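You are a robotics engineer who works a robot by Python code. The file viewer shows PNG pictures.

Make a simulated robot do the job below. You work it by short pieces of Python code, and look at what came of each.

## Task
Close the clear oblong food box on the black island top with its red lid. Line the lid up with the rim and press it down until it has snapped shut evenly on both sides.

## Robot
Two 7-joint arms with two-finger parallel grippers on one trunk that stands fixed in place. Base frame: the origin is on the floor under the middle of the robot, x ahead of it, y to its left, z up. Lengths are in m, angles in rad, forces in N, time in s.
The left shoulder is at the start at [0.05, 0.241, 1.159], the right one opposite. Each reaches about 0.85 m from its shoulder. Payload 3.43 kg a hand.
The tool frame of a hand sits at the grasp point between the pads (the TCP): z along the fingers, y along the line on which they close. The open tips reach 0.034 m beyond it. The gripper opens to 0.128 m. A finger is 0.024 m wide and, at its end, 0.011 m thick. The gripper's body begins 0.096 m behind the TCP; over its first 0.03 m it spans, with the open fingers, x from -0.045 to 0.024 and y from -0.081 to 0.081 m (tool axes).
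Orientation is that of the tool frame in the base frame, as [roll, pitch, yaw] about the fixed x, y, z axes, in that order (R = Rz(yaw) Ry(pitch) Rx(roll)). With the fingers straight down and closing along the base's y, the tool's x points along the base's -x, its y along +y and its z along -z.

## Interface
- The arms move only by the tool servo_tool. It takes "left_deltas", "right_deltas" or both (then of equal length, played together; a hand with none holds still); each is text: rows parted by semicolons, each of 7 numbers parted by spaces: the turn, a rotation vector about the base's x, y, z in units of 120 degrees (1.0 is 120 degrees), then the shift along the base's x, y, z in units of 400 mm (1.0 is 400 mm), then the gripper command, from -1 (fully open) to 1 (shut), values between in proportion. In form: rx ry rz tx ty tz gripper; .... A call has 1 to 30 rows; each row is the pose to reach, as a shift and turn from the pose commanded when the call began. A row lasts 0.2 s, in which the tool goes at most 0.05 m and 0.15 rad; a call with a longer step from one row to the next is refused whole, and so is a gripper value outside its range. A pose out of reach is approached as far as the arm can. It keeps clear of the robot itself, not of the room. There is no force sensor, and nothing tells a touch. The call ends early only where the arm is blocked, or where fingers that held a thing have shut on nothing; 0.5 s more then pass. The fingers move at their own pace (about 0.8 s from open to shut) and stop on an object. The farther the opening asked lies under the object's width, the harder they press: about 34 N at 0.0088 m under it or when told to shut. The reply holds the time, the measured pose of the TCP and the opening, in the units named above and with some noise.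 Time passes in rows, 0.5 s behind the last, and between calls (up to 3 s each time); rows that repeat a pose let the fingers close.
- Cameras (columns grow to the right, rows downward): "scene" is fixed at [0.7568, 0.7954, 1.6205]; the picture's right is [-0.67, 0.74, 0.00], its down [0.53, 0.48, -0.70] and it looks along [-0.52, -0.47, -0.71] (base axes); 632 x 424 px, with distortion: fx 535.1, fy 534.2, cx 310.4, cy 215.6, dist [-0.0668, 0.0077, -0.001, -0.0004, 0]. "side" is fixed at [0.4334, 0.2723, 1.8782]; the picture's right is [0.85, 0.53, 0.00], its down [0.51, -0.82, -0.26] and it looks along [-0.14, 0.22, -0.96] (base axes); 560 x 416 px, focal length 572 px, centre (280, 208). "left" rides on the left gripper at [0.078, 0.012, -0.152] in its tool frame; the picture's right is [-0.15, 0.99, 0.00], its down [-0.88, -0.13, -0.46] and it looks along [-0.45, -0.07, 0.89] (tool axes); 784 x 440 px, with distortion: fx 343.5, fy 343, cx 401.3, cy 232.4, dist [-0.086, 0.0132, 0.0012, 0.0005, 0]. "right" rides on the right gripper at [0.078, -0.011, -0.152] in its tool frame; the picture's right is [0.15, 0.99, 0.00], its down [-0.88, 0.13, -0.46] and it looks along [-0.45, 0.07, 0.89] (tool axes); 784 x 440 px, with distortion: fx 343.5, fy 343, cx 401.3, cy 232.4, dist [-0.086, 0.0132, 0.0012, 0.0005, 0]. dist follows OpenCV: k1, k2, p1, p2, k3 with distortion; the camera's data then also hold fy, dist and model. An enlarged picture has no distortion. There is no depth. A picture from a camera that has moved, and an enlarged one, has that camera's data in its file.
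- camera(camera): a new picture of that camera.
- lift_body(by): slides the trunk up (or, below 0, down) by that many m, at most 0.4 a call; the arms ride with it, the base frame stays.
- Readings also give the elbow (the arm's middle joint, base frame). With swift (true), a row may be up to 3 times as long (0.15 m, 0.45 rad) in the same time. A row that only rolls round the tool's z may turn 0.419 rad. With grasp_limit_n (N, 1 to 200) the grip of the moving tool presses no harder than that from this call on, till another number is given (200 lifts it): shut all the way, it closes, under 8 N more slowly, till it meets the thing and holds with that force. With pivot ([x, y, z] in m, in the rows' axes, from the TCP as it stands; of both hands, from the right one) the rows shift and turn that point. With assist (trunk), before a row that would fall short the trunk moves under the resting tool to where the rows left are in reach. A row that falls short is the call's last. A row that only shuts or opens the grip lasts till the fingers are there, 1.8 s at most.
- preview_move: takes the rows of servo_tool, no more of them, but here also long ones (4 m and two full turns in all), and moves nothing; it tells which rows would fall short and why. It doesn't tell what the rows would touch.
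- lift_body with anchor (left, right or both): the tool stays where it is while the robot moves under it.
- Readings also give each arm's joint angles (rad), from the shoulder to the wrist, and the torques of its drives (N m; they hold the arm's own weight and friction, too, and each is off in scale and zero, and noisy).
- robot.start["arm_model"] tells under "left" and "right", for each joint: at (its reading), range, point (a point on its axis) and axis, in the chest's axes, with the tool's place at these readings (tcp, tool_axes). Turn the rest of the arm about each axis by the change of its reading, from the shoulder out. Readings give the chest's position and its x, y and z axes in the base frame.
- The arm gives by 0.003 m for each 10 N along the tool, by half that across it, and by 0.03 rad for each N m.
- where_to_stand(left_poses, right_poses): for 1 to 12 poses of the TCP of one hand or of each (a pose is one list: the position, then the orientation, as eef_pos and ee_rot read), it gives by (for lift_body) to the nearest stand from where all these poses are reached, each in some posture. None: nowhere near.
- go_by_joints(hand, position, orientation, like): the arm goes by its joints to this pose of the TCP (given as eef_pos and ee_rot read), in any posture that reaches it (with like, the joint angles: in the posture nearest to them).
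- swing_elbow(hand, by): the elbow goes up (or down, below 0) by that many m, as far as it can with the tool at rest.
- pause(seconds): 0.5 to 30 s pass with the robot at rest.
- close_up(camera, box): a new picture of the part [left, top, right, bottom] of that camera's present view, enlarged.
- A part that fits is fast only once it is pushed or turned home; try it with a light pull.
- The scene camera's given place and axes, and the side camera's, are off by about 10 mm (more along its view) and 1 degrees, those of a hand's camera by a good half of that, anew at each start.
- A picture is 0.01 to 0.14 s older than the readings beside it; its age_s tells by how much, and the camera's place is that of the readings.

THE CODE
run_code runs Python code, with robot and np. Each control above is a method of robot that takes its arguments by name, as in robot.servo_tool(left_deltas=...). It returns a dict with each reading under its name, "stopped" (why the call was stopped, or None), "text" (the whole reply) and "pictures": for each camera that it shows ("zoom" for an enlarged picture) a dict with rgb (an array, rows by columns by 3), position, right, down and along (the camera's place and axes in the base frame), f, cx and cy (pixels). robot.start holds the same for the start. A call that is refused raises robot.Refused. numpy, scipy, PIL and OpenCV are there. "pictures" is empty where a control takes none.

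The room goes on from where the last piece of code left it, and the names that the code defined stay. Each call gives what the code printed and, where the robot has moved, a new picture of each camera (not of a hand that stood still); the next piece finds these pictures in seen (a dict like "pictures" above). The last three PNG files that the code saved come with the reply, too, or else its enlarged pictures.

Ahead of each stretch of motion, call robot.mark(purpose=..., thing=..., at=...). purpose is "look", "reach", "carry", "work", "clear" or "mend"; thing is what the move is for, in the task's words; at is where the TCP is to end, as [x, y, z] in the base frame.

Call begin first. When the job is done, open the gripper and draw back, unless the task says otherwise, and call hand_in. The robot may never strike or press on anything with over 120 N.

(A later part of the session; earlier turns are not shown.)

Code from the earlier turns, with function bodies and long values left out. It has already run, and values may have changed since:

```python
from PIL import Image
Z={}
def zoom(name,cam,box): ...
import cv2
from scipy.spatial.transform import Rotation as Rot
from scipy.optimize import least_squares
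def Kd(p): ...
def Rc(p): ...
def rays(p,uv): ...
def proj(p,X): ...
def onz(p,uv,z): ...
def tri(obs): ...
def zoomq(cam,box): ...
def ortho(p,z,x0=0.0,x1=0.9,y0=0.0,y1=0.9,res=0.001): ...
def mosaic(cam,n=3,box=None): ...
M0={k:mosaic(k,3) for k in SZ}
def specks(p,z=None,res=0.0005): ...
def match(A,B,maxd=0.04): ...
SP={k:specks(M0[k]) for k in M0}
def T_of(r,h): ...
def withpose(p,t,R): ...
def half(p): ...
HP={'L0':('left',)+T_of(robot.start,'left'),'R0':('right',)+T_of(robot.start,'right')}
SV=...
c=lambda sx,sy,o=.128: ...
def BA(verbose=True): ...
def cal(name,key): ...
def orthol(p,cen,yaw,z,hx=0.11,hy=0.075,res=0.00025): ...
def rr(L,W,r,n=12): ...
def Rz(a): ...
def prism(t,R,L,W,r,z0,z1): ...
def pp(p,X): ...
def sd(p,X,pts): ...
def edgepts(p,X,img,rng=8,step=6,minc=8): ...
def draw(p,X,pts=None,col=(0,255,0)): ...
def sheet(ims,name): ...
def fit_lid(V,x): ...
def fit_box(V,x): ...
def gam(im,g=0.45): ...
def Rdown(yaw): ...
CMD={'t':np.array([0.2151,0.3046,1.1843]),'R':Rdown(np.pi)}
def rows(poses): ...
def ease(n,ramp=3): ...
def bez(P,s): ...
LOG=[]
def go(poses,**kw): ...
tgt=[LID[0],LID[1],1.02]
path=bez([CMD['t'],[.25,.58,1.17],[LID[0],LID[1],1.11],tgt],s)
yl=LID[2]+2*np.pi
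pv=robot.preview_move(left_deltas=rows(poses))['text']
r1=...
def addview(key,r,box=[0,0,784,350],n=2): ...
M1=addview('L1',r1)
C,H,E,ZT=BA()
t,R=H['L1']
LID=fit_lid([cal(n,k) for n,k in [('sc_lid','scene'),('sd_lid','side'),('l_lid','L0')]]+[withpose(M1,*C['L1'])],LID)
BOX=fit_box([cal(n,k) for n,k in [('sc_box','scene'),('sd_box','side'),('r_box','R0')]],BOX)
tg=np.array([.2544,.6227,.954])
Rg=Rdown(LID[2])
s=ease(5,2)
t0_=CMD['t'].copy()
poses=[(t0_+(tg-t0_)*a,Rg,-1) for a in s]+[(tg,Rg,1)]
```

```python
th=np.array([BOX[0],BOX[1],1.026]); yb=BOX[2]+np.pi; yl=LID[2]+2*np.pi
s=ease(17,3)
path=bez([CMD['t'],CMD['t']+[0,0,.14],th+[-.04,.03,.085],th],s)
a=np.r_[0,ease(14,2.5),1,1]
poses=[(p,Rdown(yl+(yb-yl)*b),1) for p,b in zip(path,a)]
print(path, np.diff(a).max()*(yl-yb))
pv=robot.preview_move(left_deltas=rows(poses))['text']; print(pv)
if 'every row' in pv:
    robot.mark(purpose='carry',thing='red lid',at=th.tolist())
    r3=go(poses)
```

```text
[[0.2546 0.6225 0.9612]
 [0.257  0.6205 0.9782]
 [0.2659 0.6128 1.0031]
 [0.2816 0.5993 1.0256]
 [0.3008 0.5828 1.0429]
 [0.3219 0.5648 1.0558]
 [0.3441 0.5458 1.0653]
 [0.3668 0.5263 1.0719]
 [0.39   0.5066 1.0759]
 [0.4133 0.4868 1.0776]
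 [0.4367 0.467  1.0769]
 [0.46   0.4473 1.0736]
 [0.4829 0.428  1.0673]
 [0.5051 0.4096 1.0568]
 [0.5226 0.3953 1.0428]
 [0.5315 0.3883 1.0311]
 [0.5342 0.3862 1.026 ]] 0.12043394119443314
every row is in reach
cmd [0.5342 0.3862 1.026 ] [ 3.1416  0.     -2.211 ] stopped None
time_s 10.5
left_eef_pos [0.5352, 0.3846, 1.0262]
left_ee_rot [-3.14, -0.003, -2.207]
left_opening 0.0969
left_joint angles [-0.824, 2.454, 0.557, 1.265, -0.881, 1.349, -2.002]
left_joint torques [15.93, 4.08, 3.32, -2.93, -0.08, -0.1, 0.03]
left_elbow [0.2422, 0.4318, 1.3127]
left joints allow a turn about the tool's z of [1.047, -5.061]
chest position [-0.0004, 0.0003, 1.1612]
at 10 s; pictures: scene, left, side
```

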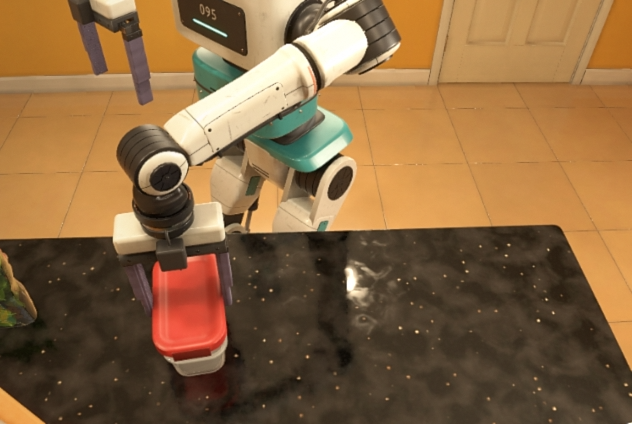

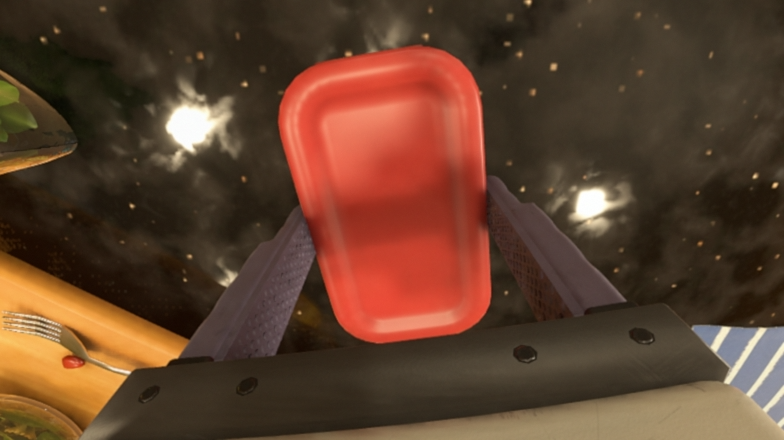

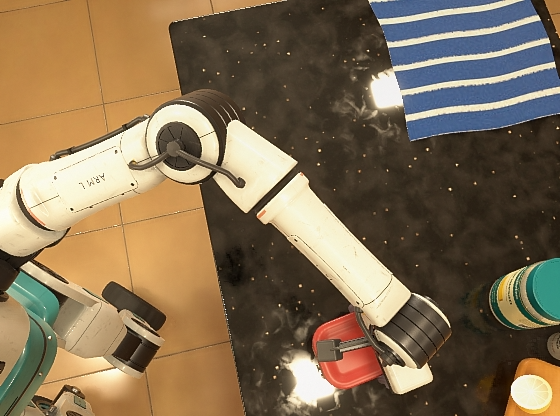

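```python
M2=addview('L2',r3,[0,0,784,350])
def addviewR(key,r):
    m=mosaic('right',3,[430,80,784,350]); t,R=T_of(r,'right'); HP[key]=('right',t,R)
    q=withpose(m,t+R@E['right'][0],R@E['right'][1])
    uv,xy=specks(q); ref=onz(withpose(M0['side'],*C['side']),SP['side'][0],ZT)[:,:2]
    i,j,d=match(xy,ref,0.012); print(key,len(xy),len(i),d.mean()); SV.append((key,m,uv[i],j)); return m
MR=addviewR('R2',r3)
C,H,E,ZT=BA()
LID=fit_lid([cal(n,k) for n,k in [('sc_lid','scene'),('sd_lid','side'),('l_lid','L0')]]+[withpose(M1,*C['L1'])],LID)
BOX=fit_box([cal(n,k) for n,k in [('sc_box','scene'),('sd_box','side'),('r_box','R0')]],BOX)
Z['sc2']=zoomq('scene',[95,250,290,381]); Z['sd2']=zoomq('side',[295,285,445,397]); Z['r2']=zoomq('right',[570,230,784,360])
def lidX(x): return prism(x[:3],Rot.from_euler('xyz',x[3:6]).as_matrix(),*LID[3:6],-.015,0)
def boxX(B=None):
    B=BOX if B is None else B
    return prism([B[0],B[1],0],Rz(B[2]),*B[3:8])
def redness(p): 
    im=p['rgb'].astype('f4'); return im[...,0]-im[...,1]
def fit_lid6(V,x,name='fl.png'):
    for rng in (12,5):
        P=[edgepts(p,lidX(x),redness(p),rng) for p in V]
        s=least_squares(lambda x:np.concatenate([sd(p,lidX(x),q) for p,q in zip(V,P)])*1e3,x,loss='cauchy',f_scale=.2,x_scale=1e-3); x=s.x
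    print('lid',x,'rpy deg',np.degrees(x[3:]),np.median(abs(s.fun)))
    print('offset in box axes mm',(Rz(BOX[2]).T@(x[:3]-[BOX[0],BOX[1],BOX[7]]))*1e3,'dyaw',np.degrees(x[5]-BOX[2]))
    ims=[]
    for p,q in zip(V,P):
        pq=dict(p); pq['rgb']=draw(p,boxX(),col=(0,255,255)); im=draw(pq,lidX(x),q)
        if im.shape[0]>500: im=cv2.resize(im,None,fx=450/im.shape[0],fy=450/im.shape[0],interpolation=cv2.INTER_AREA)
        ims.append(im)
    sheet(ims[:3],name); return x
V=[cal('sc2','scene'),cal('sd2','side'),cal('r2','R2'),withpose(M2,*C['L2'])]
x2=fit_lid6(V,np.array([.535,.385,1.011,0,0,BOX[2]]))
sheet([Z['sc2']['rgb'],Z['r2']['rgb']],'a.png')
print(H['L2'][0],Rot.from_matrix(H['L2'][1]).as_euler('xyz'))
```

```text
L2 48 25 6.40327550822572e-05
R2 50 33 6.490026507847231e-05
z 0.9149314335192743 +- 0.0008308412538289824 [ 0.001 -0.   ]
speck rms mm [np.float64(0.045), np.float64(0.065), np.float64(0.066), np.float64(0.054), np.float64(0.068), np.float64(0.072)]
finger [ 0.7 -0.8  0.  -0.7  0.3 -0.3  0.1 -0.5  0.1 -0.3  0.2 -0.3  0.2  0.5  0.6 -0.4 -1.1  0.6  0.2 -0.1 -0.6 -2.2 -0.9  0.7  0.7  0.2 -1.4 -0.7  0.8
 -0.3  0.1  1.4]
scene [-0.0054  0.0084  0.0128  0.014   0.0043 -0.0037]
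side [ 0.0008  0.0074 -0.01    0.0046 -0.0051  0.0056]
he_left [ 0.0013  0.0001 -0.0026 -0.015   0.0008  0.0107]
he_right [-0.0054  0.001   0.0038  0.0022 -0.0085 -0.0095]
L0 [ 0.0003  0.0001 -0.     -0.0008  0.0009  0.0011]
R0 [-0.0003 -0.0001 -0.0001 -0.0003 -0.0001 -0.0008]
L1 [-0.0001 -0.0003  0.0004 -0.0009  0.0012 -0.0017]
L2 [ 0.0003  0.0003 -0.0002 -0.0001 -0.0014  0.    ]
R2 [-0.0002 -0.     -0.0001 -0.0005  0.0001  0.0014]
lid [ 0.2543  0.623  -0.7853  0.1701  0.0979  0.0303  0.9248  0.9398] -44.992269822541445 0.08679590581316687
box [0.534  0.3861 0.9304 0.162  0.0903 0.0259 0.9704 0.9748] 53.307925836114144 0.09954520401261042
lid [ 0.5358  0.3851  1.0123  0.0011 -0.0004  0.9314] rpy deg [ 0.0646 -0.0205 53.3668] 0.11630544401311105
offset in box axes mm [ 0.2854 -2.0365 37.5066] dyaw 0.05883389167435728
[0.5355 0.3849 1.026 ] [-3.1388 -0.0023 -2.207 ]
at 10 s; pictures: fb.png, fl.png, a.png
```

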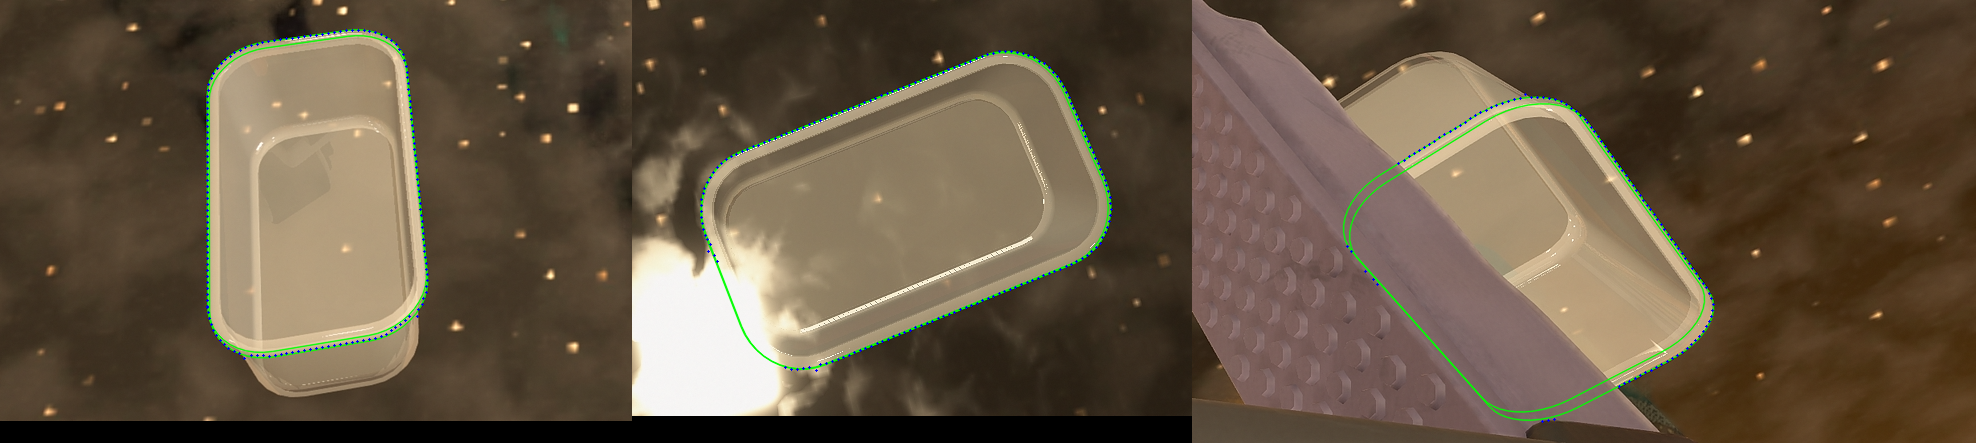

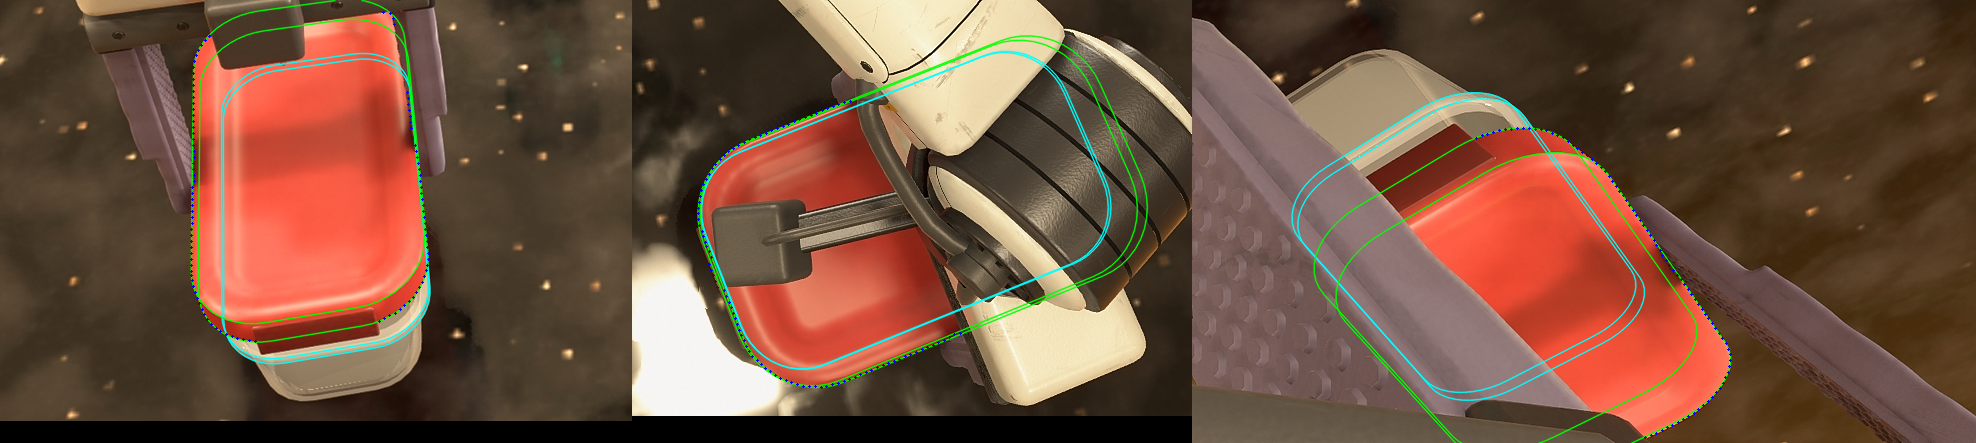

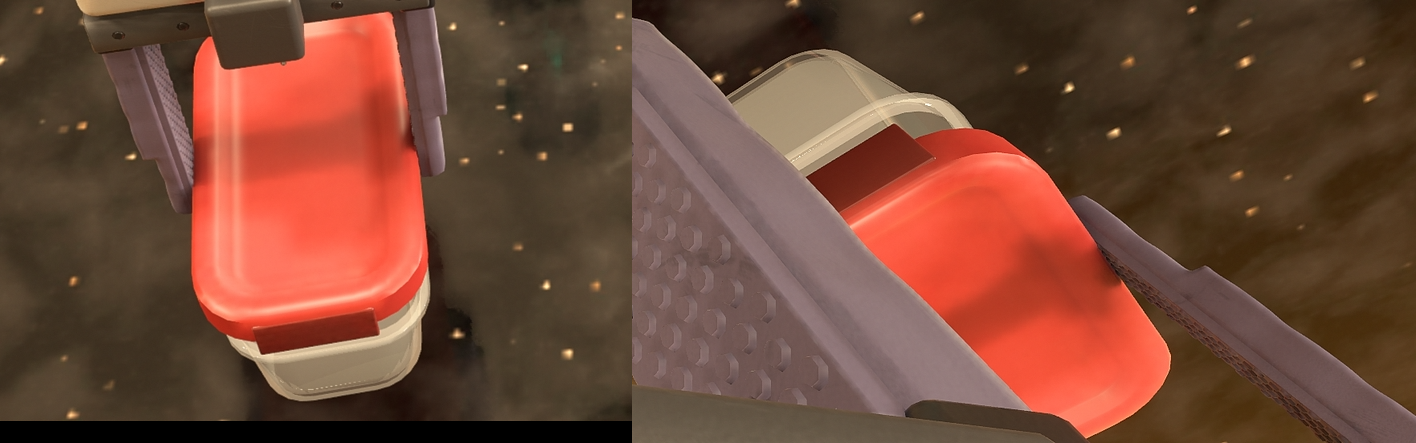

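```python
AM=robot.start['arm_model']['left']
def FK(q):
    R=np.eye(3); t=np.zeros(3); A=[];P=[]
    for a,p,d in zip(np.array(AM['axis']),np.array(AM['point']),np.array(q)-AM['at']):
        a=R@a/np.linalg.norm(a); p=R@p+t; A.append(a);P.append(p)
        Q=Rot.from_rotvec(a*d).as_matrix(); R=Q@R; t=Q@(t-p)+p
    e=R@AM['tcp']+t
    return e,np.array([np.r_[np.cross(a,e-p),a] for a,p in zip(A,P)]).T
def force(r,r0):
    e,J=FK(r['left_joint angles']); dt=np.array(r['left_joint torques'])-r0['left_joint torques']
    return np.linalg.lstsq(J[:3].T,dt,rcond=None)[0]
t0_=CMD['t'].copy(); Rb=CMD['R']; dxy=np.array([-.0016,.0009,0])
poses=[(t0_+dxy*a+[0,0,-z],Rb,1) for a,z in [(.7,.003),(1,.009),(1,.015),(1,.019),(1,.021)]]
robot.mark(purpose='carry',thing='red lid',at=poses[-1][0].tolist())
r4=go(poses); print('F',force(r4,r3))
def locate(cam,r,box,n):
    m=mosaic(cam,n,box); t,R=T_of(r,cam); tc,Rcam=t+R@E[cam][0],R@E[cam][1]
    uv,xy=specks(withpose(m,tc,Rcam)); ref=onz(withpose(M0['side'],*C['side']),SP['side'][0],ZT)[:,:2]
    i,j,d=match(xy,ref,0.012)
    f=lambda x:withpose(m,tc+x[:3],Rot.from_rotvec(x[3:]).as_matrix()@Rcam)
    s=least_squares(lambda x:np.r_[(onz(f(x),uv[i],ZT)[:,:2]-ref[j]).ravel()/1e-4,x[:3]/1e-3,x[3:]/2e-3],np.zeros(6),x_scale=1e-3,loss='soft_l1')
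    print(cam,len(i),s.x); return f(s.x)
def measure(r,x):
    global Vlast
    ml=locate('left',r,[0,0,784,350],2); mr=locate('right',r,[430,80,784,350],3)
    Z['sc2']=zoomq('scene',[105,258,285,382]); Z['sd2']=zoomq('side',[295,285,445,397]); Z['r2']=zoomq('right',[570,230,784,360])
    Vlast=[cal('sc2','scene'),cal('sd2','side'),withpose(half(Z['r2']),mr['position'],Rc(mr)),ml]
    x=fit_lid6(Vlast,x); sheet([Z['sc2']['rgb'],Z['r2']['rgb']],'a.png'); return x
x4=measure(r4,x2+[-.0016,.0009,-.021,0,0,0])
```

```text
cmd [0.5326 0.3871 1.005 ] [ 3.1416  0.     -2.211 ] stopped None
time_s 11.7
left_eef_pos [0.5335, 0.3876, 1.0084]
left_ee_rot [-3.134, -0.01, -2.205]
left_opening 0.097
left_joint angles [-0.85, 2.436, 0.55, 1.276, -0.887, 1.314, -2.009]
left_joint torques [11.58, 4.0, 2.15, -1.11, 0.21, 0.07, 0.03]
left_elbow [0.2434, 0.4339, 1.3062]
left joints allow a turn about the tool's z of [1.047, -5.061]
chest position [0.0002, -0.0007, 1.1607]
F [ 0.2288 -2.0065 -8.68  ]
left 24 [ 0.0007  0.0013  0.0005 -0.0005  0.0004 -0.0014]
right 34 [-0.0003  0.0001 -0.     -0.0003 -0.0006 -0.0007]
lid [ 0.5346  0.3889  0.9955 -0.003   0.0559  0.9317] rpy deg [-0.1733  3.2037 53.3803] 0.09770106181305521
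offset in box axes mm [ 2.6338  1.2079 20.7164] dyaw 0.07237938640301886
at 12 s; pictures: scene, left, side, fl.png, a.png
```

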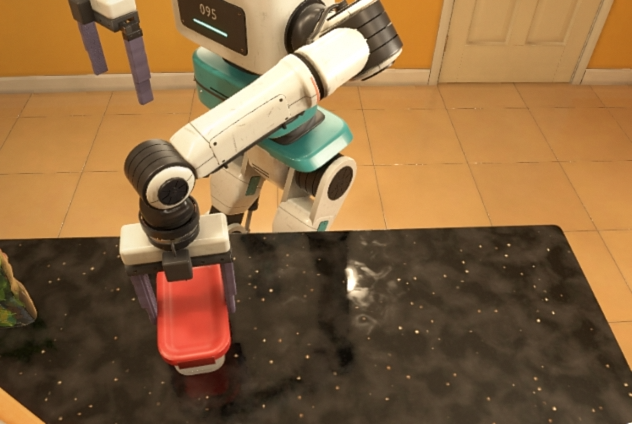

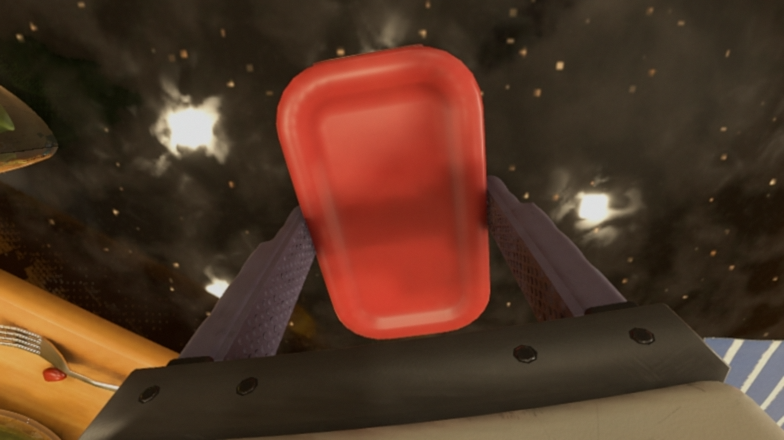

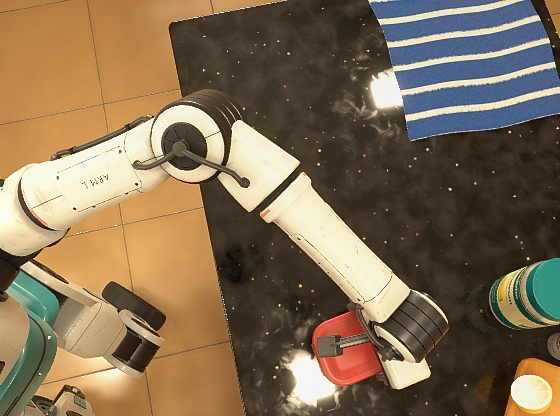

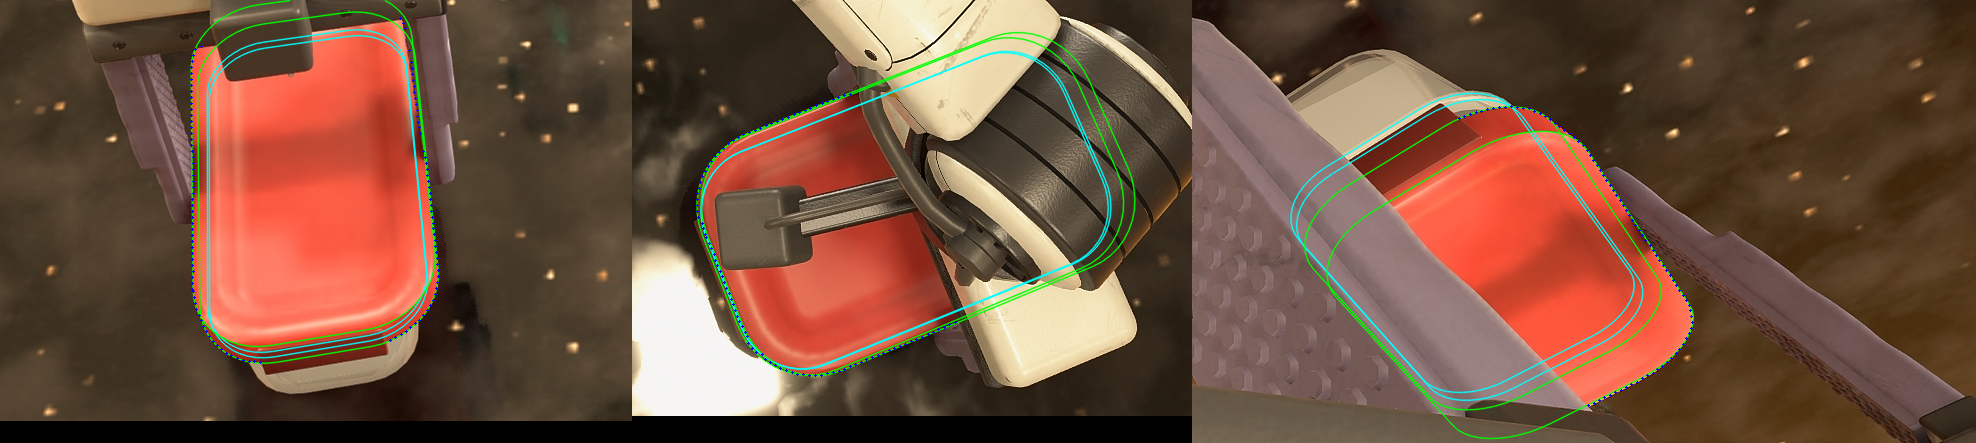

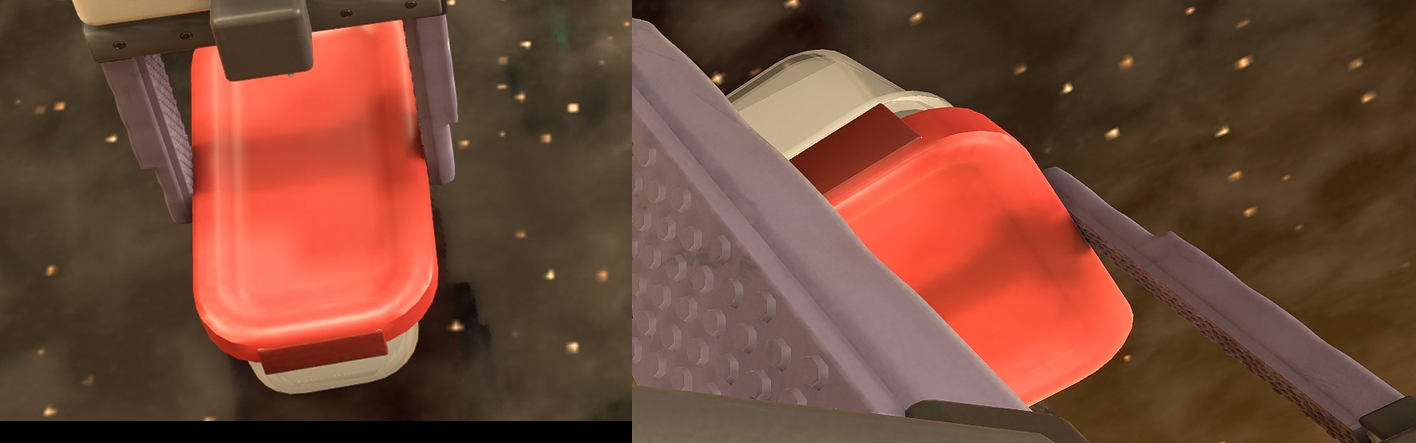

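```python
def inlid(X): return Rz(LID[2]).T@(X-[LID[0],LID[1],LID[7]])*1e3
for o in [[(cal('sd_lid','side'),(264.5,397)),(cal('l_lid','L0'),(193,338))],[(cal('sd_lid','side'),(369,375.5)),(cal('sc_lid','scene'),(76,305))],[(cal('sd_lid','side'),(370.5,359)),(cal('sc_lid','scene'),(83,272))]]:
    X,e=tri(o); print(inlid(X),e)
Z['r3']=zoomq('right',[590,235,690,292]); Z['sc3']=zoomq('scene',[150,325,240,385]); Z['sd3']=zoomq('side',[300,320,380,380])
for k in ['r3','sc3','sd3']:
    im=gam(Z[k]['rgb'],.7); Image.fromarray(cv2.resize(im,None,fx=1.6,fy=1.6,interpolation=cv2.INTER_CUBIC)).save(k+'.png')
```

```text
[ 85.4928 -25.0611 -22.9326] [0.0005, 0.0005]
[ 85.6046  25.2644 -23.8182] [0.0005, 0.0005]
[84.7042 24.8513 -3.2323] [0.0, 0.0]
at 12 s; pictures: r3.png, sc3.png, sd3.png
```

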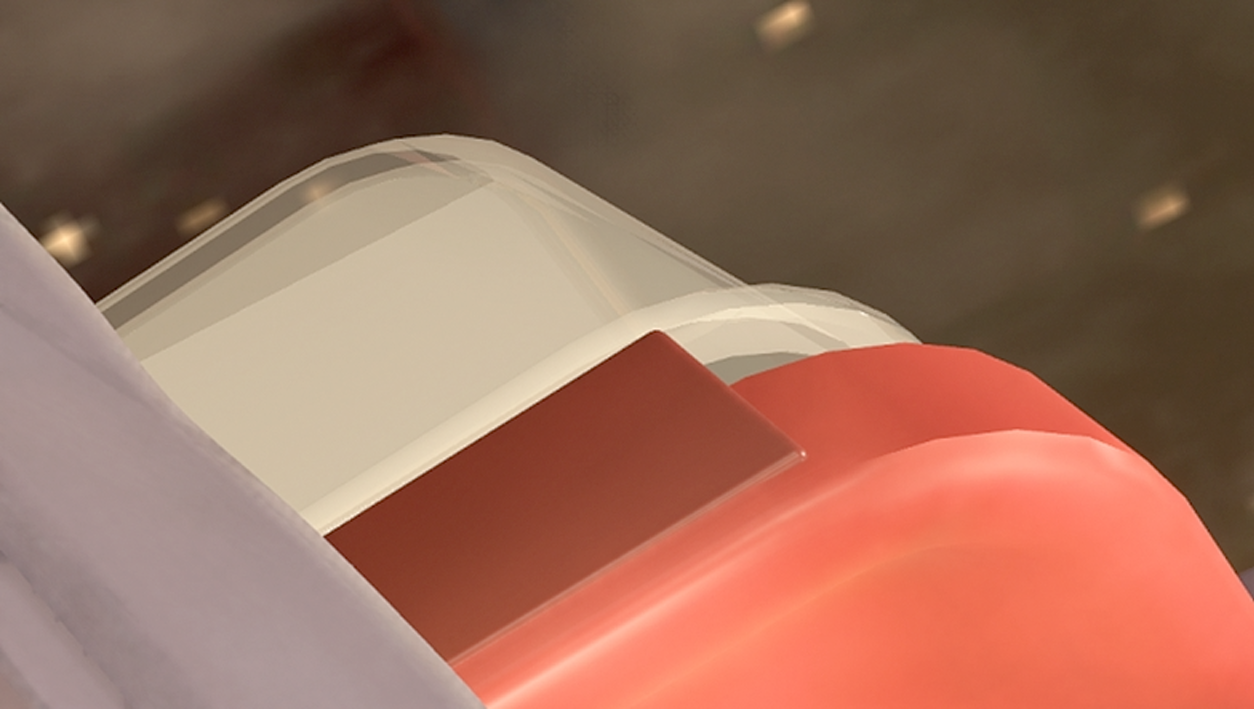

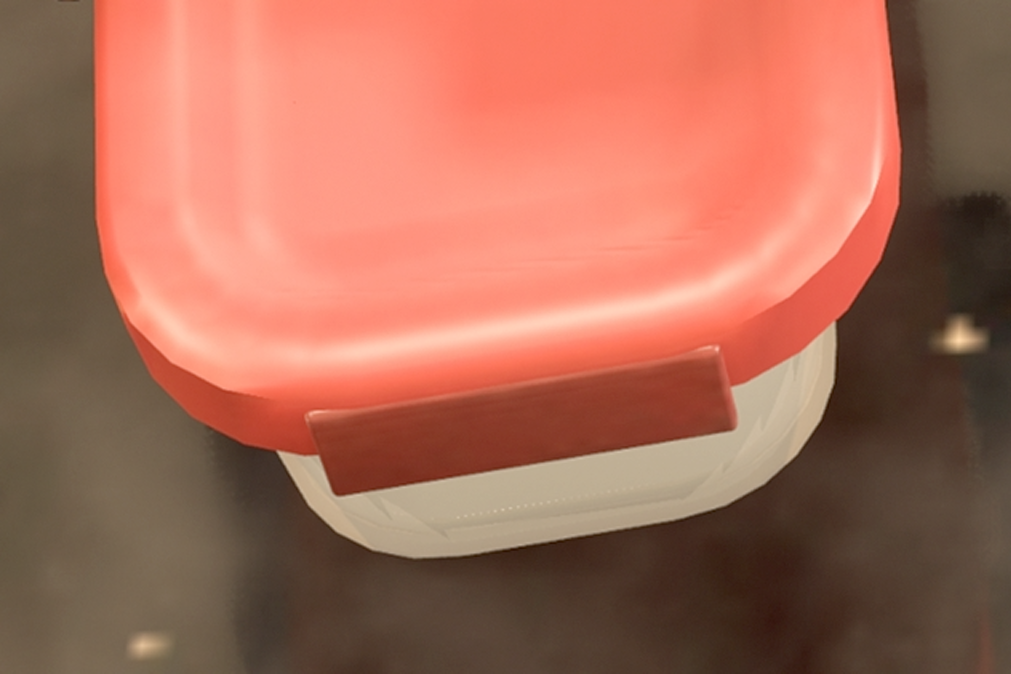

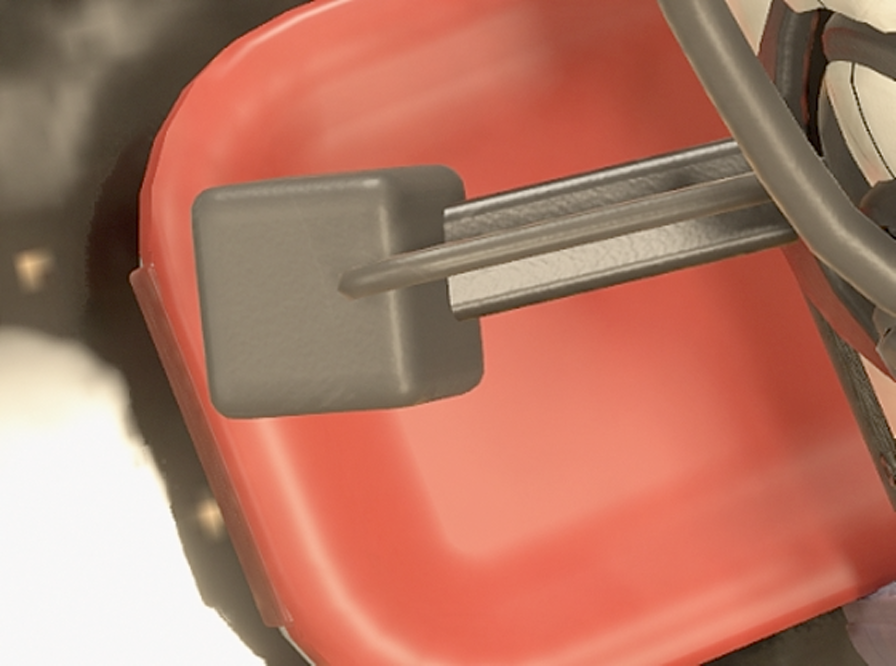

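```python
B=Rz(BOX[2])
t0_=CMD['t'].copy()
poses=[(t0_+B@[0,-.0005,.003],Rb,1),(t0_+B@[0,-.0009,.0042],Rb,1)]
robot.mark(purpose='mend',thing='red lid',at=poses[-1][0].tolist())
r5=go(poses); print('F',force(r5,r3))
x5=measure(r5,x4)
```

```text
cmd [0.5333 0.3866 1.0092] [ 3.1416  0.     -2.211 ] stopped None
time_s 12.3
left_eef_pos [0.5342, 0.3873, 1.0088]
left_ee_rot [-3.139, -0.005, -2.207]
left_opening 0.0969
left_joint angles [-0.846, 2.442, 0.548, 1.278, -0.888, 1.316, -2.005]
left_joint torques [14.14, 4.89, 3.01, -2.58, -0.1, -0.22, 0.07]
left_elbow [0.2481, 0.4316, 1.3106]
left joints allow a turn about the tool's z of [1.047, -5.061]
chest position [0.0005, -0.0006, 1.1605]
F [ 1.9285 -1.2491 -3.9752]
left 24 [ 0.0001  0.0005  0.0004 -0.0011  0.0007 -0.0007]
right 35 [-0.0002 -0.     -0.0001 -0.0003  0.0001  0.0012]
lid [ 0.5347  0.388   0.9957 -0.0002  0.0563  0.9308] rpy deg [-0.0124  3.2237 53.332 ] 0.11041991350619619
offset in box axes mm [ 1.9436  0.5936 20.8889] dyaw 0.0240919123415298
at 12 s; pictures: scene, side, fl.png, a.png
```

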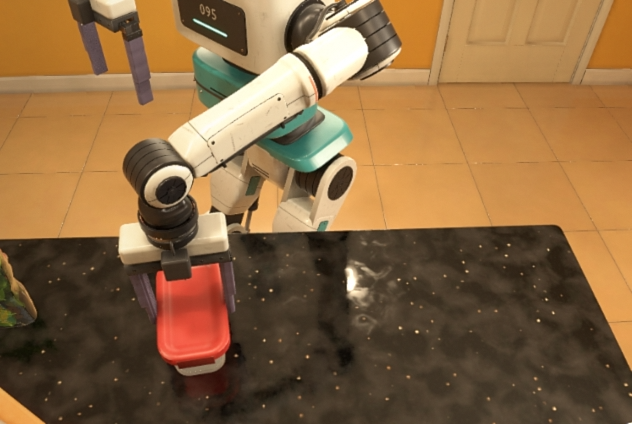

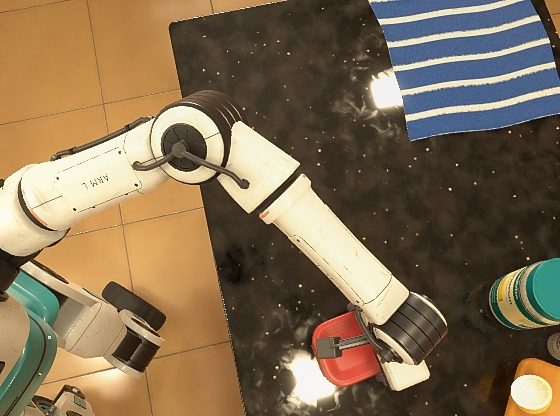

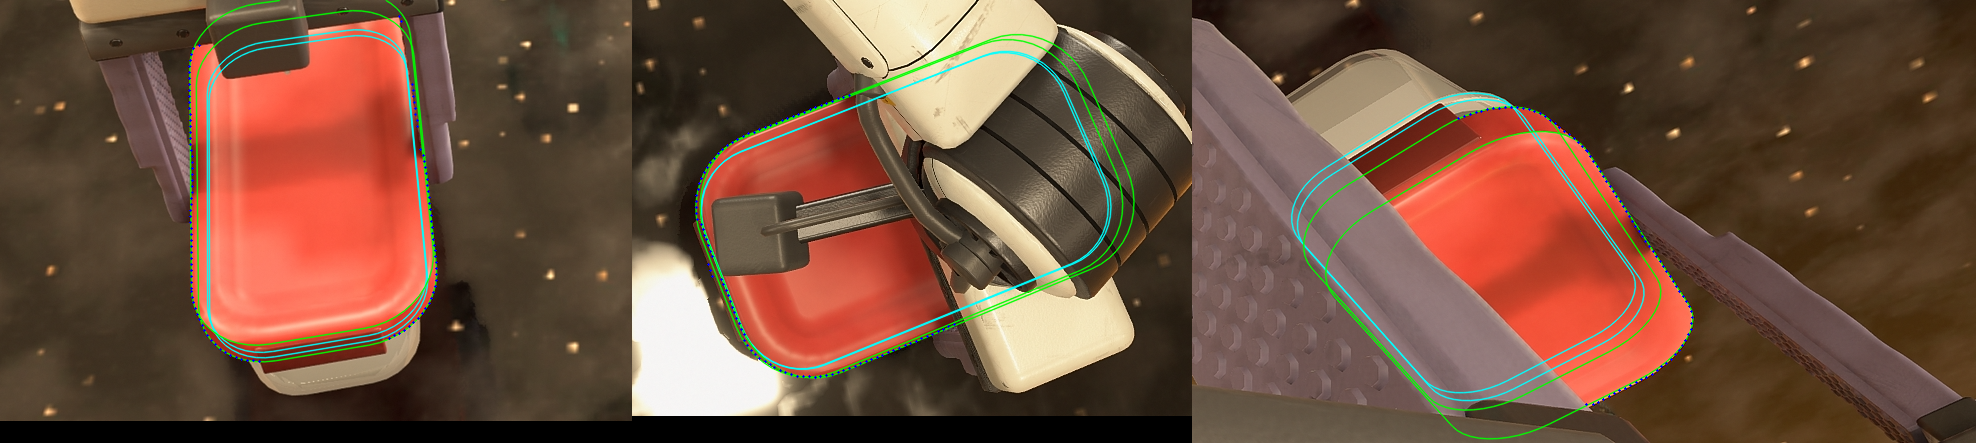

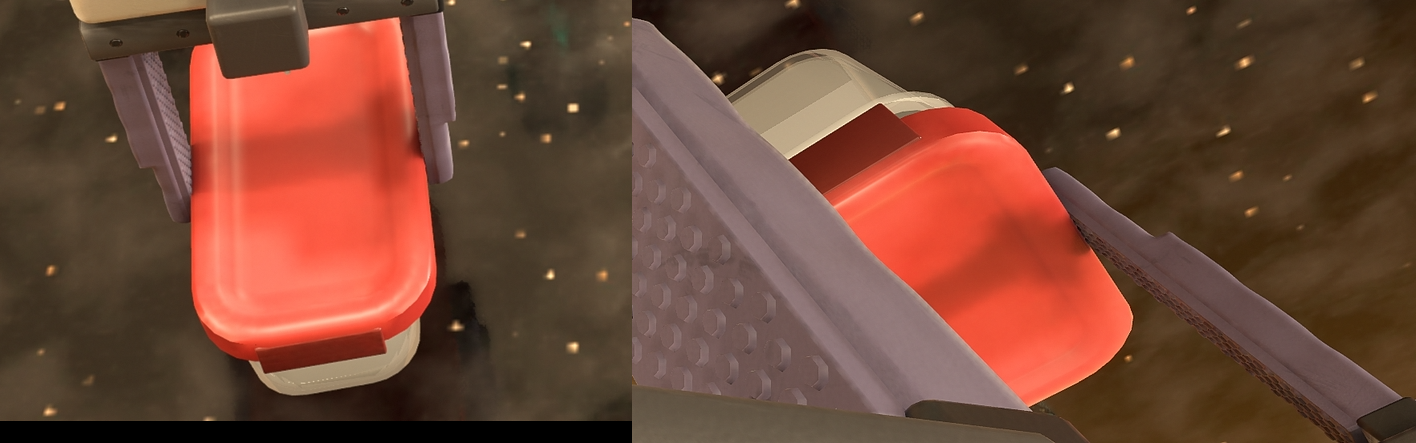

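```python
def baseX(b,t=None,R=None):
    t=np.array([BOX[0],BOX[1],ZT]) if t is None else t; R=Rz(BOX[2]) if R is None else R
    return prism(t,R,b[0],b[1],b[2],b[3],b[3]+.001)
def rimX(t,R): return prism(t,R,*BOX[3:6],BOX[6]-ZT,BOX[7]-ZT)
def wallX(b,t,R): return np.vstack([baseX(b,t,R),prism(t,R,BOX[3]-.006,BOX[4]-.006,BOX[5]-.003,.055,.056)])
V0=[cal(n,k) for n,k in [('sc_box','scene'),('r_box','R0'),('l_box','L0')]]
bs=np.array([.142,.072,.018,.002]); tb=np.array([BOX[0],BOX[1],ZT])
for rng in (14,8,4):
    P=[]
    for p in V0:
        q=edgepts(p,baseX(bs),p['rgb'][...,1],rng,3,4); q=q[(sd(p,boxX(),q)>.003)&(sd(p,wallX(bs,tb,B),q)>sd(p,baseX(bs),q)-1e-4)]; P.append(q)
    s=least_squares(lambda b:np.concatenate([sd(p,baseX(b),q) for p,q in zip(V0,P)])*1e3,bs,loss='cauchy',f_scale=.2,x_scale=1e-3); bs=s.x
print(bs,np.median(abs(s.fun)))
sheet([draw(p,baseX(bs),q) for p,q in zip(V0,P)],'fb0.png')
def fit_box6(V,xl,xb=None,rim=True):
    xb=np.r_[tb,0,0,BOX[2]] if xb is None else xb.copy(); x0=xb.copy()
    tr=lambda x:(x[:3],Rot.from_euler('xyz',x[3:]).as_matrix())
    Rl=Rot.from_euler('xyz',xl[3:]).as_matrix()
    fl=[np.array([[sx*a,b,c_] for a in(.082,.0862) for b in(-.0255,.0255) for c_ in(-.003,-.0245)])@Rl.T+xl[:3] for sx in(-1,1)]
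    for rng in (7,3):
        P=[]
        for p in V:
            vis=lambda q:(sd(p,lidX(xl),q)>.0015)&(sd(p,fl[0],q)>.001)&(sd(p,fl[1],q)>.001)
            X=baseX(bs,*tr(xb)); q=edgepts(p,X,p['rgb'][...,1],rng,3,4)
            q=q[vis(q)&(sd(p,wallX(bs,*tr(xb)),q)>sd(p,X,q)-1e-4)]; P.append((p,0,q))
            if rim:
                q=edgepts(p,rimX(*tr(xb)),p['rgb'][...,1],rng,3,3)
                if len(q): P.append((p,1,q[vis(q)]))
        s=least_squares(lambda x:np.r_[np.concatenate([sd(p,rimX(*tr(x)) if k else baseX(bs,*tr(x)),q) for p,k,q in P])*1e3,(x-x0)[3:5]*20],xb,loss='cauchy',f_scale=.2,x_scale=1e-3); xb=s.x
    print('box shift mm',B.T@(xb[:3]-tb)*1e3,'rpy',np.degrees(xb[3:]-[0,0,BOX[2]]),np.median(abs(s.fun)),[len(q) for _,_,q in P])
    t,R=tr(xb); print('lid in box mm',(R.T@(xl[:3]-t)-[0,0,BOX[7]-ZT])*1e3,'rpy',Rot.from_matrix(R.T@Rl).as_euler('xyz',degrees=True))
    sheet([draw(p,baseX(bs,t,R),np.vstack([q for p2,k,q in P if p2 is p])) for p in V],'fb.png'); return xb
xb5=fit_box6([Vlast[0],Vlast[2]],x5)
```

```text
[0.1452 0.073  0.0222 0.0039] 0.006527141989843168
box shift mm [-1.4586  0.0867 -0.5523] rpy [-0.1828  0.5346  0.4987] 0.1024768690551248 [66, 0, 45, 67]
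lid in box mm [ 2.6476  0.2177 21.4706] rpy [ 0.1751  2.6906 -0.4657]
at 12 s; pictures: fb.png
```

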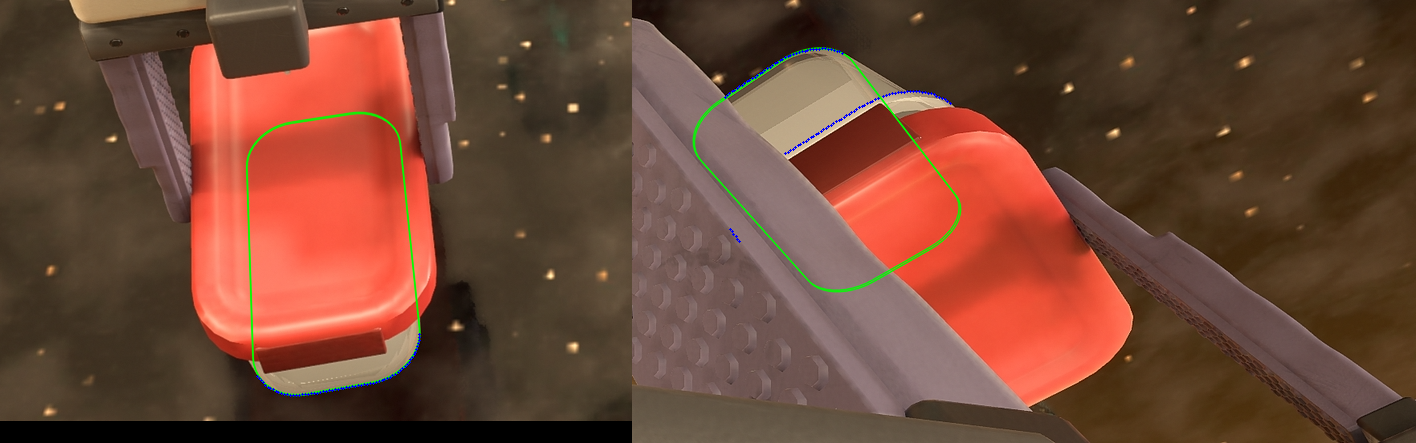

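```python
def fit_box3(V,xl,xb=None,z=0.):
    xb=np.r_[tb[:2],BOX[2]] if xb is None else xb.copy()
    tr=lambda x:(np.r_[x[:2],ZT+z],Rz(x[2]))
    Rl=Rot.from_euler('xyz',xl[3:]).as_matrix()
    fl=[np.array([[sx*a,b,c_] for a in(.082,.0862) for b in(-.0255,.0255) for c_ in(-.003,-.0245)])@Rl.T+xl[:3] for sx in(-1,1)]
    for rng in (7,3):
        P=[]
        for p in V:
            vis=lambda q:(sd(p,lidX(xl),q)>.0015)&(sd(p,fl[0],q)>.001)&(sd(p,fl[1],q)>.001)
            X=baseX(bs,*tr(xb)); q=edgepts(p,X,p['rgb'][...,1],rng,3,4)
            q=q[vis(q)&(sd(p,wallX(bs,*tr(xb)),q)>sd(p,X,q)-1e-4)]; P.append((p,0,q))
            q=edgepts(p,rimX(*tr(xb)),p['rgb'][...,1],rng,3,3)
            if len(q): P.append((p,1,q[vis(q)]))
        s=least_squares(lambda x:np.concatenate([sd(p,rimX(*tr(x)) if k else baseX(bs,*tr(x)),q) for p,k,q in P])*1e3,xb,loss='cauchy',f_scale=.2,x_scale=1e-3); xb=s.x
    t,R=tr(xb)
    print('box shift mm',B.T@(t-tb)*1e3,'yaw',np.degrees(xb[2]-BOX[2]),np.median(abs(s.fun)),[(len(q),round(float(np.median(sd(p,rimX(t,R) if k else baseX(bs,t,R),q)))*1e3,2)) for p,k,q in P if len(q)])
    print('lid in box mm',(R.T@(xl[:3]-t)-[0,0,BOX[7]-ZT])*1e3,'rpy',Rot.from_matrix(R.T@Rl).as_euler('xyz',degrees=True))
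    print('flap feet',[((R.T@(xl[:3]+Rl@[sx*.085,0,-.0248]-t)-[0,0,BOX[7]-ZT])*1e3).round(1) for sx in(-1,1)])
    return xb
xb5=fit_box3([Vlast[0],Vlast[2]],x5)
Image.open('fb0.png').save('fb1.png')
```

```text
box shift mm [-0.7741  0.3245  0.    ] yaw 0.4000314392240507 0.11493254010020779 [(66, -0.0), (45, 0.42), (67, 0.01)]
lid in box mm [ 2.7194  0.2502 20.8889] rpy [-0.0124  3.2237 -0.3759]
flap feet [array([-83.5,   0.8,   0.9]), array([86.2, -0.3, -8.7])]
at 12 s; pictures: none, as the robot has not moved
```

```python
t0_=CMD['t'].copy(); R0_=CMD['R'].copy()
t1=t0_+B@[-.0025,-.0002,.0018]
piv=np.r_[xb5[:2],BOX[7]]+B@[.081,0,0]
poses=[(t0_+B@[-.0008,0,.0018],R0_,1),(t1,Rz(.006)@R0_,1)]
for a in (.2,.5,.8,1):
    Q=Rot.from_rotvec(B[:,1]*-.056*a).as_matrix()
    poses.append((piv+Q@(t1-piv),Q@Rz(.006)@R0_,1))
robot.mark(purpose='mend',thing='red lid',at=poses[-1][0].tolist())
r6=go(poses); print('F',force(r6,r3))
x6=measure(r6,np.r_[x5[:3]+B@[-.003,0,-.003],0,0.015,x5[5]])
xb6=fit_box3([Vlast[0],Vlast[2]],x6,xb5)
```

```text
cmd [0.5309 0.3829 1.0063] [-3.1412  0.056  -2.2049] stopped None
time_s 14.0
left_eef_pos [0.5304, 0.3832, 1.0067]
left_ee_rot [-3.137, 0.056, -2.206]
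left_opening 0.0969
left_joint angles [-0.826, 2.412, 0.585, 1.377, -0.998, 1.286, -1.904]
left_joint torques [14.74, 5.15, 3.55, -3.04, -0.03, -0.14, 0.0]
left_elbow [0.2361, 0.4398, 1.306]
left joints allow a turn about the tool's z of [1.047, -4.887]
chest position [-0.0, -0.0005, 1.1586]
F [ 2.3427 -1.5001 -2.6436]
left 22 [ 0.0004 -0.0002 -0.0002  0.      0.0005 -0.0005]
right 34 [-0.0002  0.0001 -0.0001 -0.0003  0.0001 -0.0008]
lid [ 0.5316  0.3841  0.9932 -0.0054 -0.0064  0.9329] rpy deg [-0.3109 -0.3687 53.4526] 0.12396483642909828
offset in box axes mm [-3.0273  0.7012 18.3427] dyaw 0.1446751702250649
box shift mm [-1.9413  0.7047  0.    ] yaw 0.15721965828116313 0.11022309603691517 [(67, 0.02), (2, 0.82), (45, 0.83), (6, -0.13)]
lid in box mm [-1.086  -0.0006 18.3427] rpy [-0.3109 -0.3687 -0.0125]
flap feet [array([-85.9,  -0.1,  -7. ]), array([84.1, -0.2, -5.9])]
at 14 s; pictures: scene, left, side, fl.png, a.png
```

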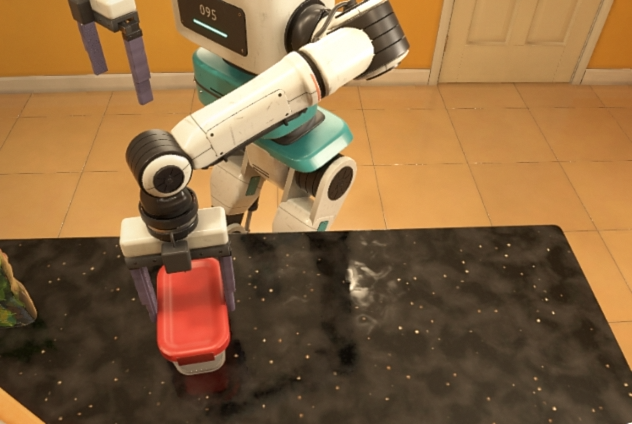

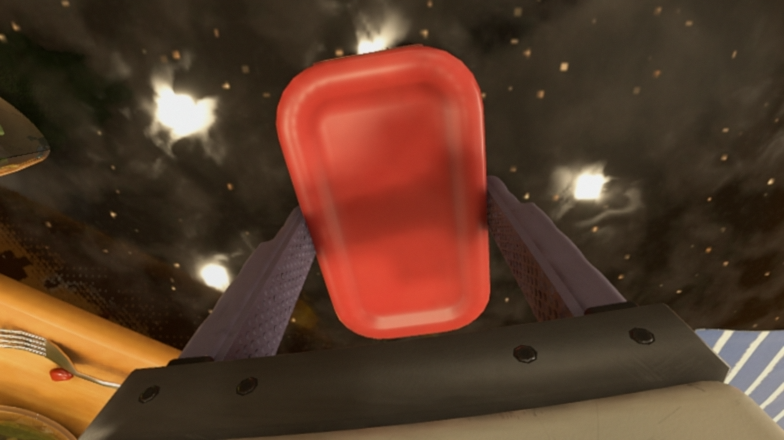

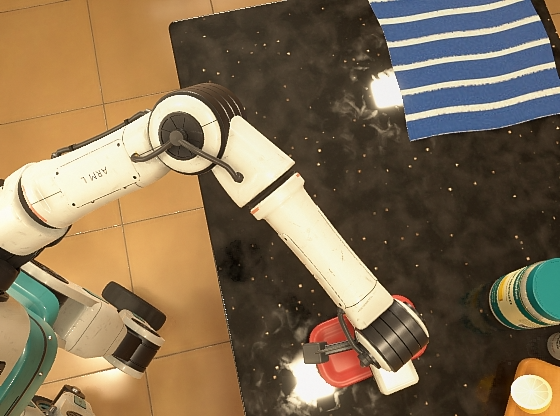

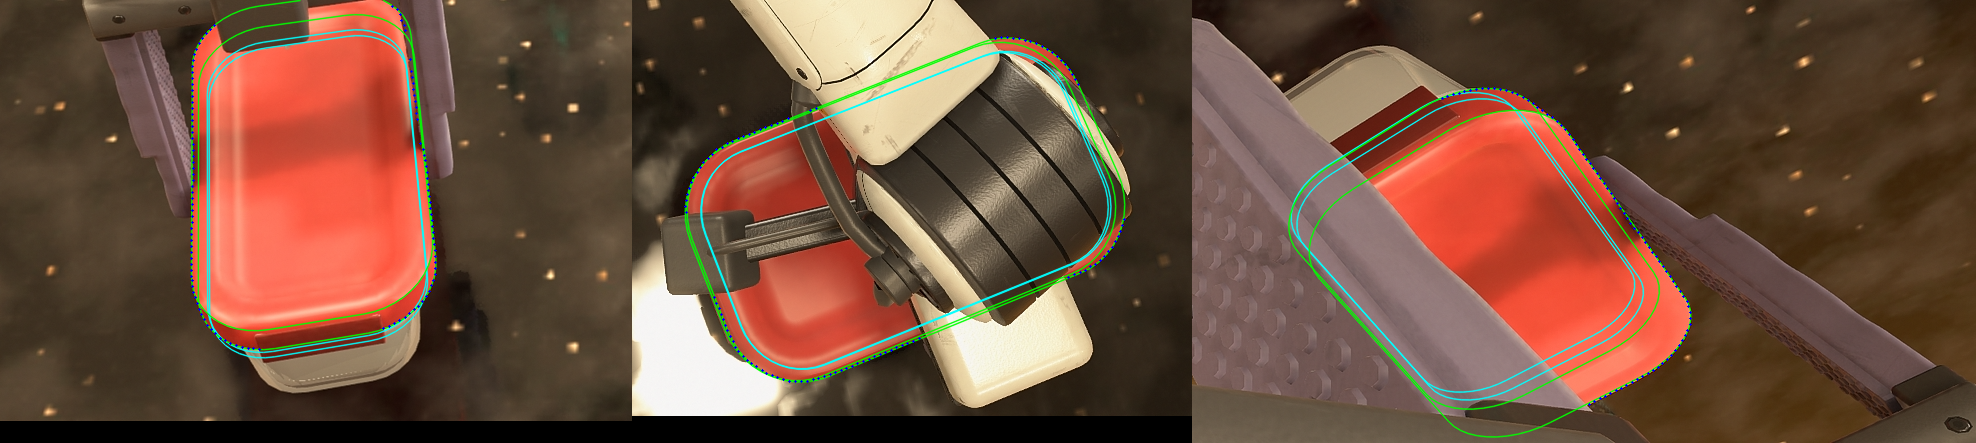

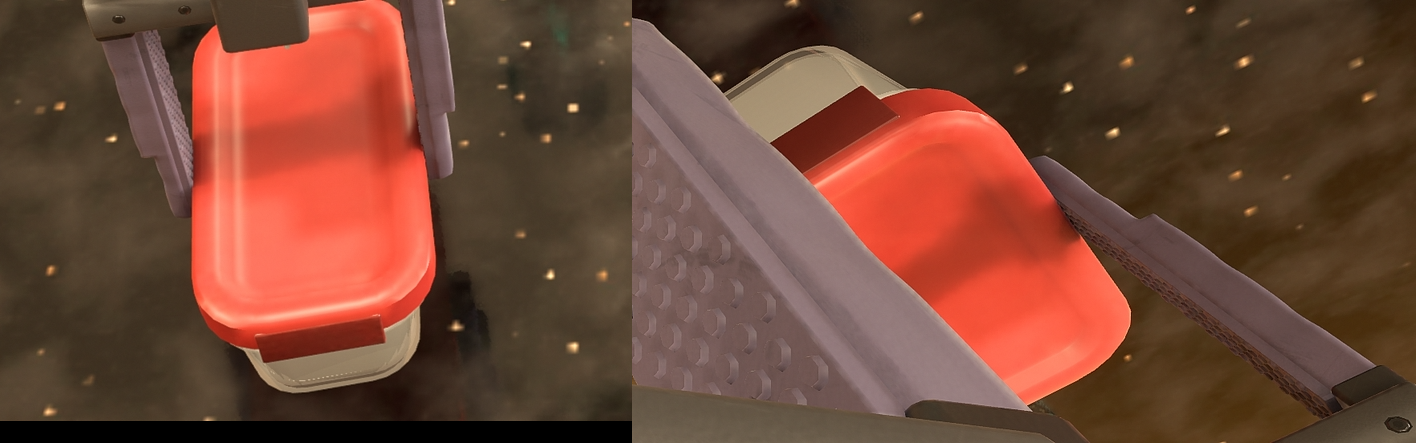

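```python
t0_=CMD['t'].copy(); R0_=CMD['R'].copy()
Q=Rot.from_rotvec(B@[.003,.004,0]).as_matrix()
poses=[(t0_+B@[.0006,0,-z],Q@R0_,1) for z in (.001,.0025,.0045,.007,.010,.013)]
robot.mark(purpose='carry',thing='red lid',at=poses[-1][0].tolist())
r7=go(poses); print('F',force(r7,r6))
x7=measure(r7,np.r_[x6[:3]+np.array(r7['left_eef_pos'])-r6['left_eef_pos'],0,0,x6[5]])
xb7=fit_box3([Vlast[0],Vlast[2]],x7,xb6)
```

```text
cmd [0.5312 0.3834 0.9933] [ 3.1389  0.052  -2.2051] stopped None
time_s 15.5
left_eef_pos [0.5326, 0.3808, 1.0023]
left_ee_rot [3.131, 0.055, -2.206]
left_opening 0.0969
left_joint angles [-0.846, 2.424, 0.585, 1.356, -0.993, 1.29, -1.913]
left_joint torques [6.22, 3.35, 0.99, -0.84, 0.21, -0.81, 0.02]
left_elbow [0.2429, 0.4358, 1.307]
left joints allow a turn about the tool's z of [1.047, -4.887]
chest position [-0.0018, -0.0007, 1.1599]
F [  4.2201  -0.809  -18.3086]
left 22 [-0.0014  0.0021  0.0011 -0.0023 -0.0022 -0.0014]
right 34 [-0.0003  0.      0.0006 -0.0013  0.0001 -0.0007]
lid [ 0.5324  0.3836  0.9901  0.0092 -0.0046  0.932 ] rpy deg [ 0.5266 -0.2657 53.3987] 0.090986149889271
offset in box axes mm [-2.9362 -0.2444 15.2988] dyaw 0.09077631932281406
box shift mm [-1.9537  0.7515  0.    ] yaw 0.11877245533872002 0.11450390166437034 [(67, 0.02), (45, 0.83)]
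lid in box mm [-0.9845 -0.9938 15.2988] rpy [ 0.5266 -0.2657 -0.028 ]
flap feet [array([-85.9,  -0.7,  -9.9]), array([84.1, -0.8, -9.1])]
at 15 s; pictures: scene, left, side, fl.png, a.png
```

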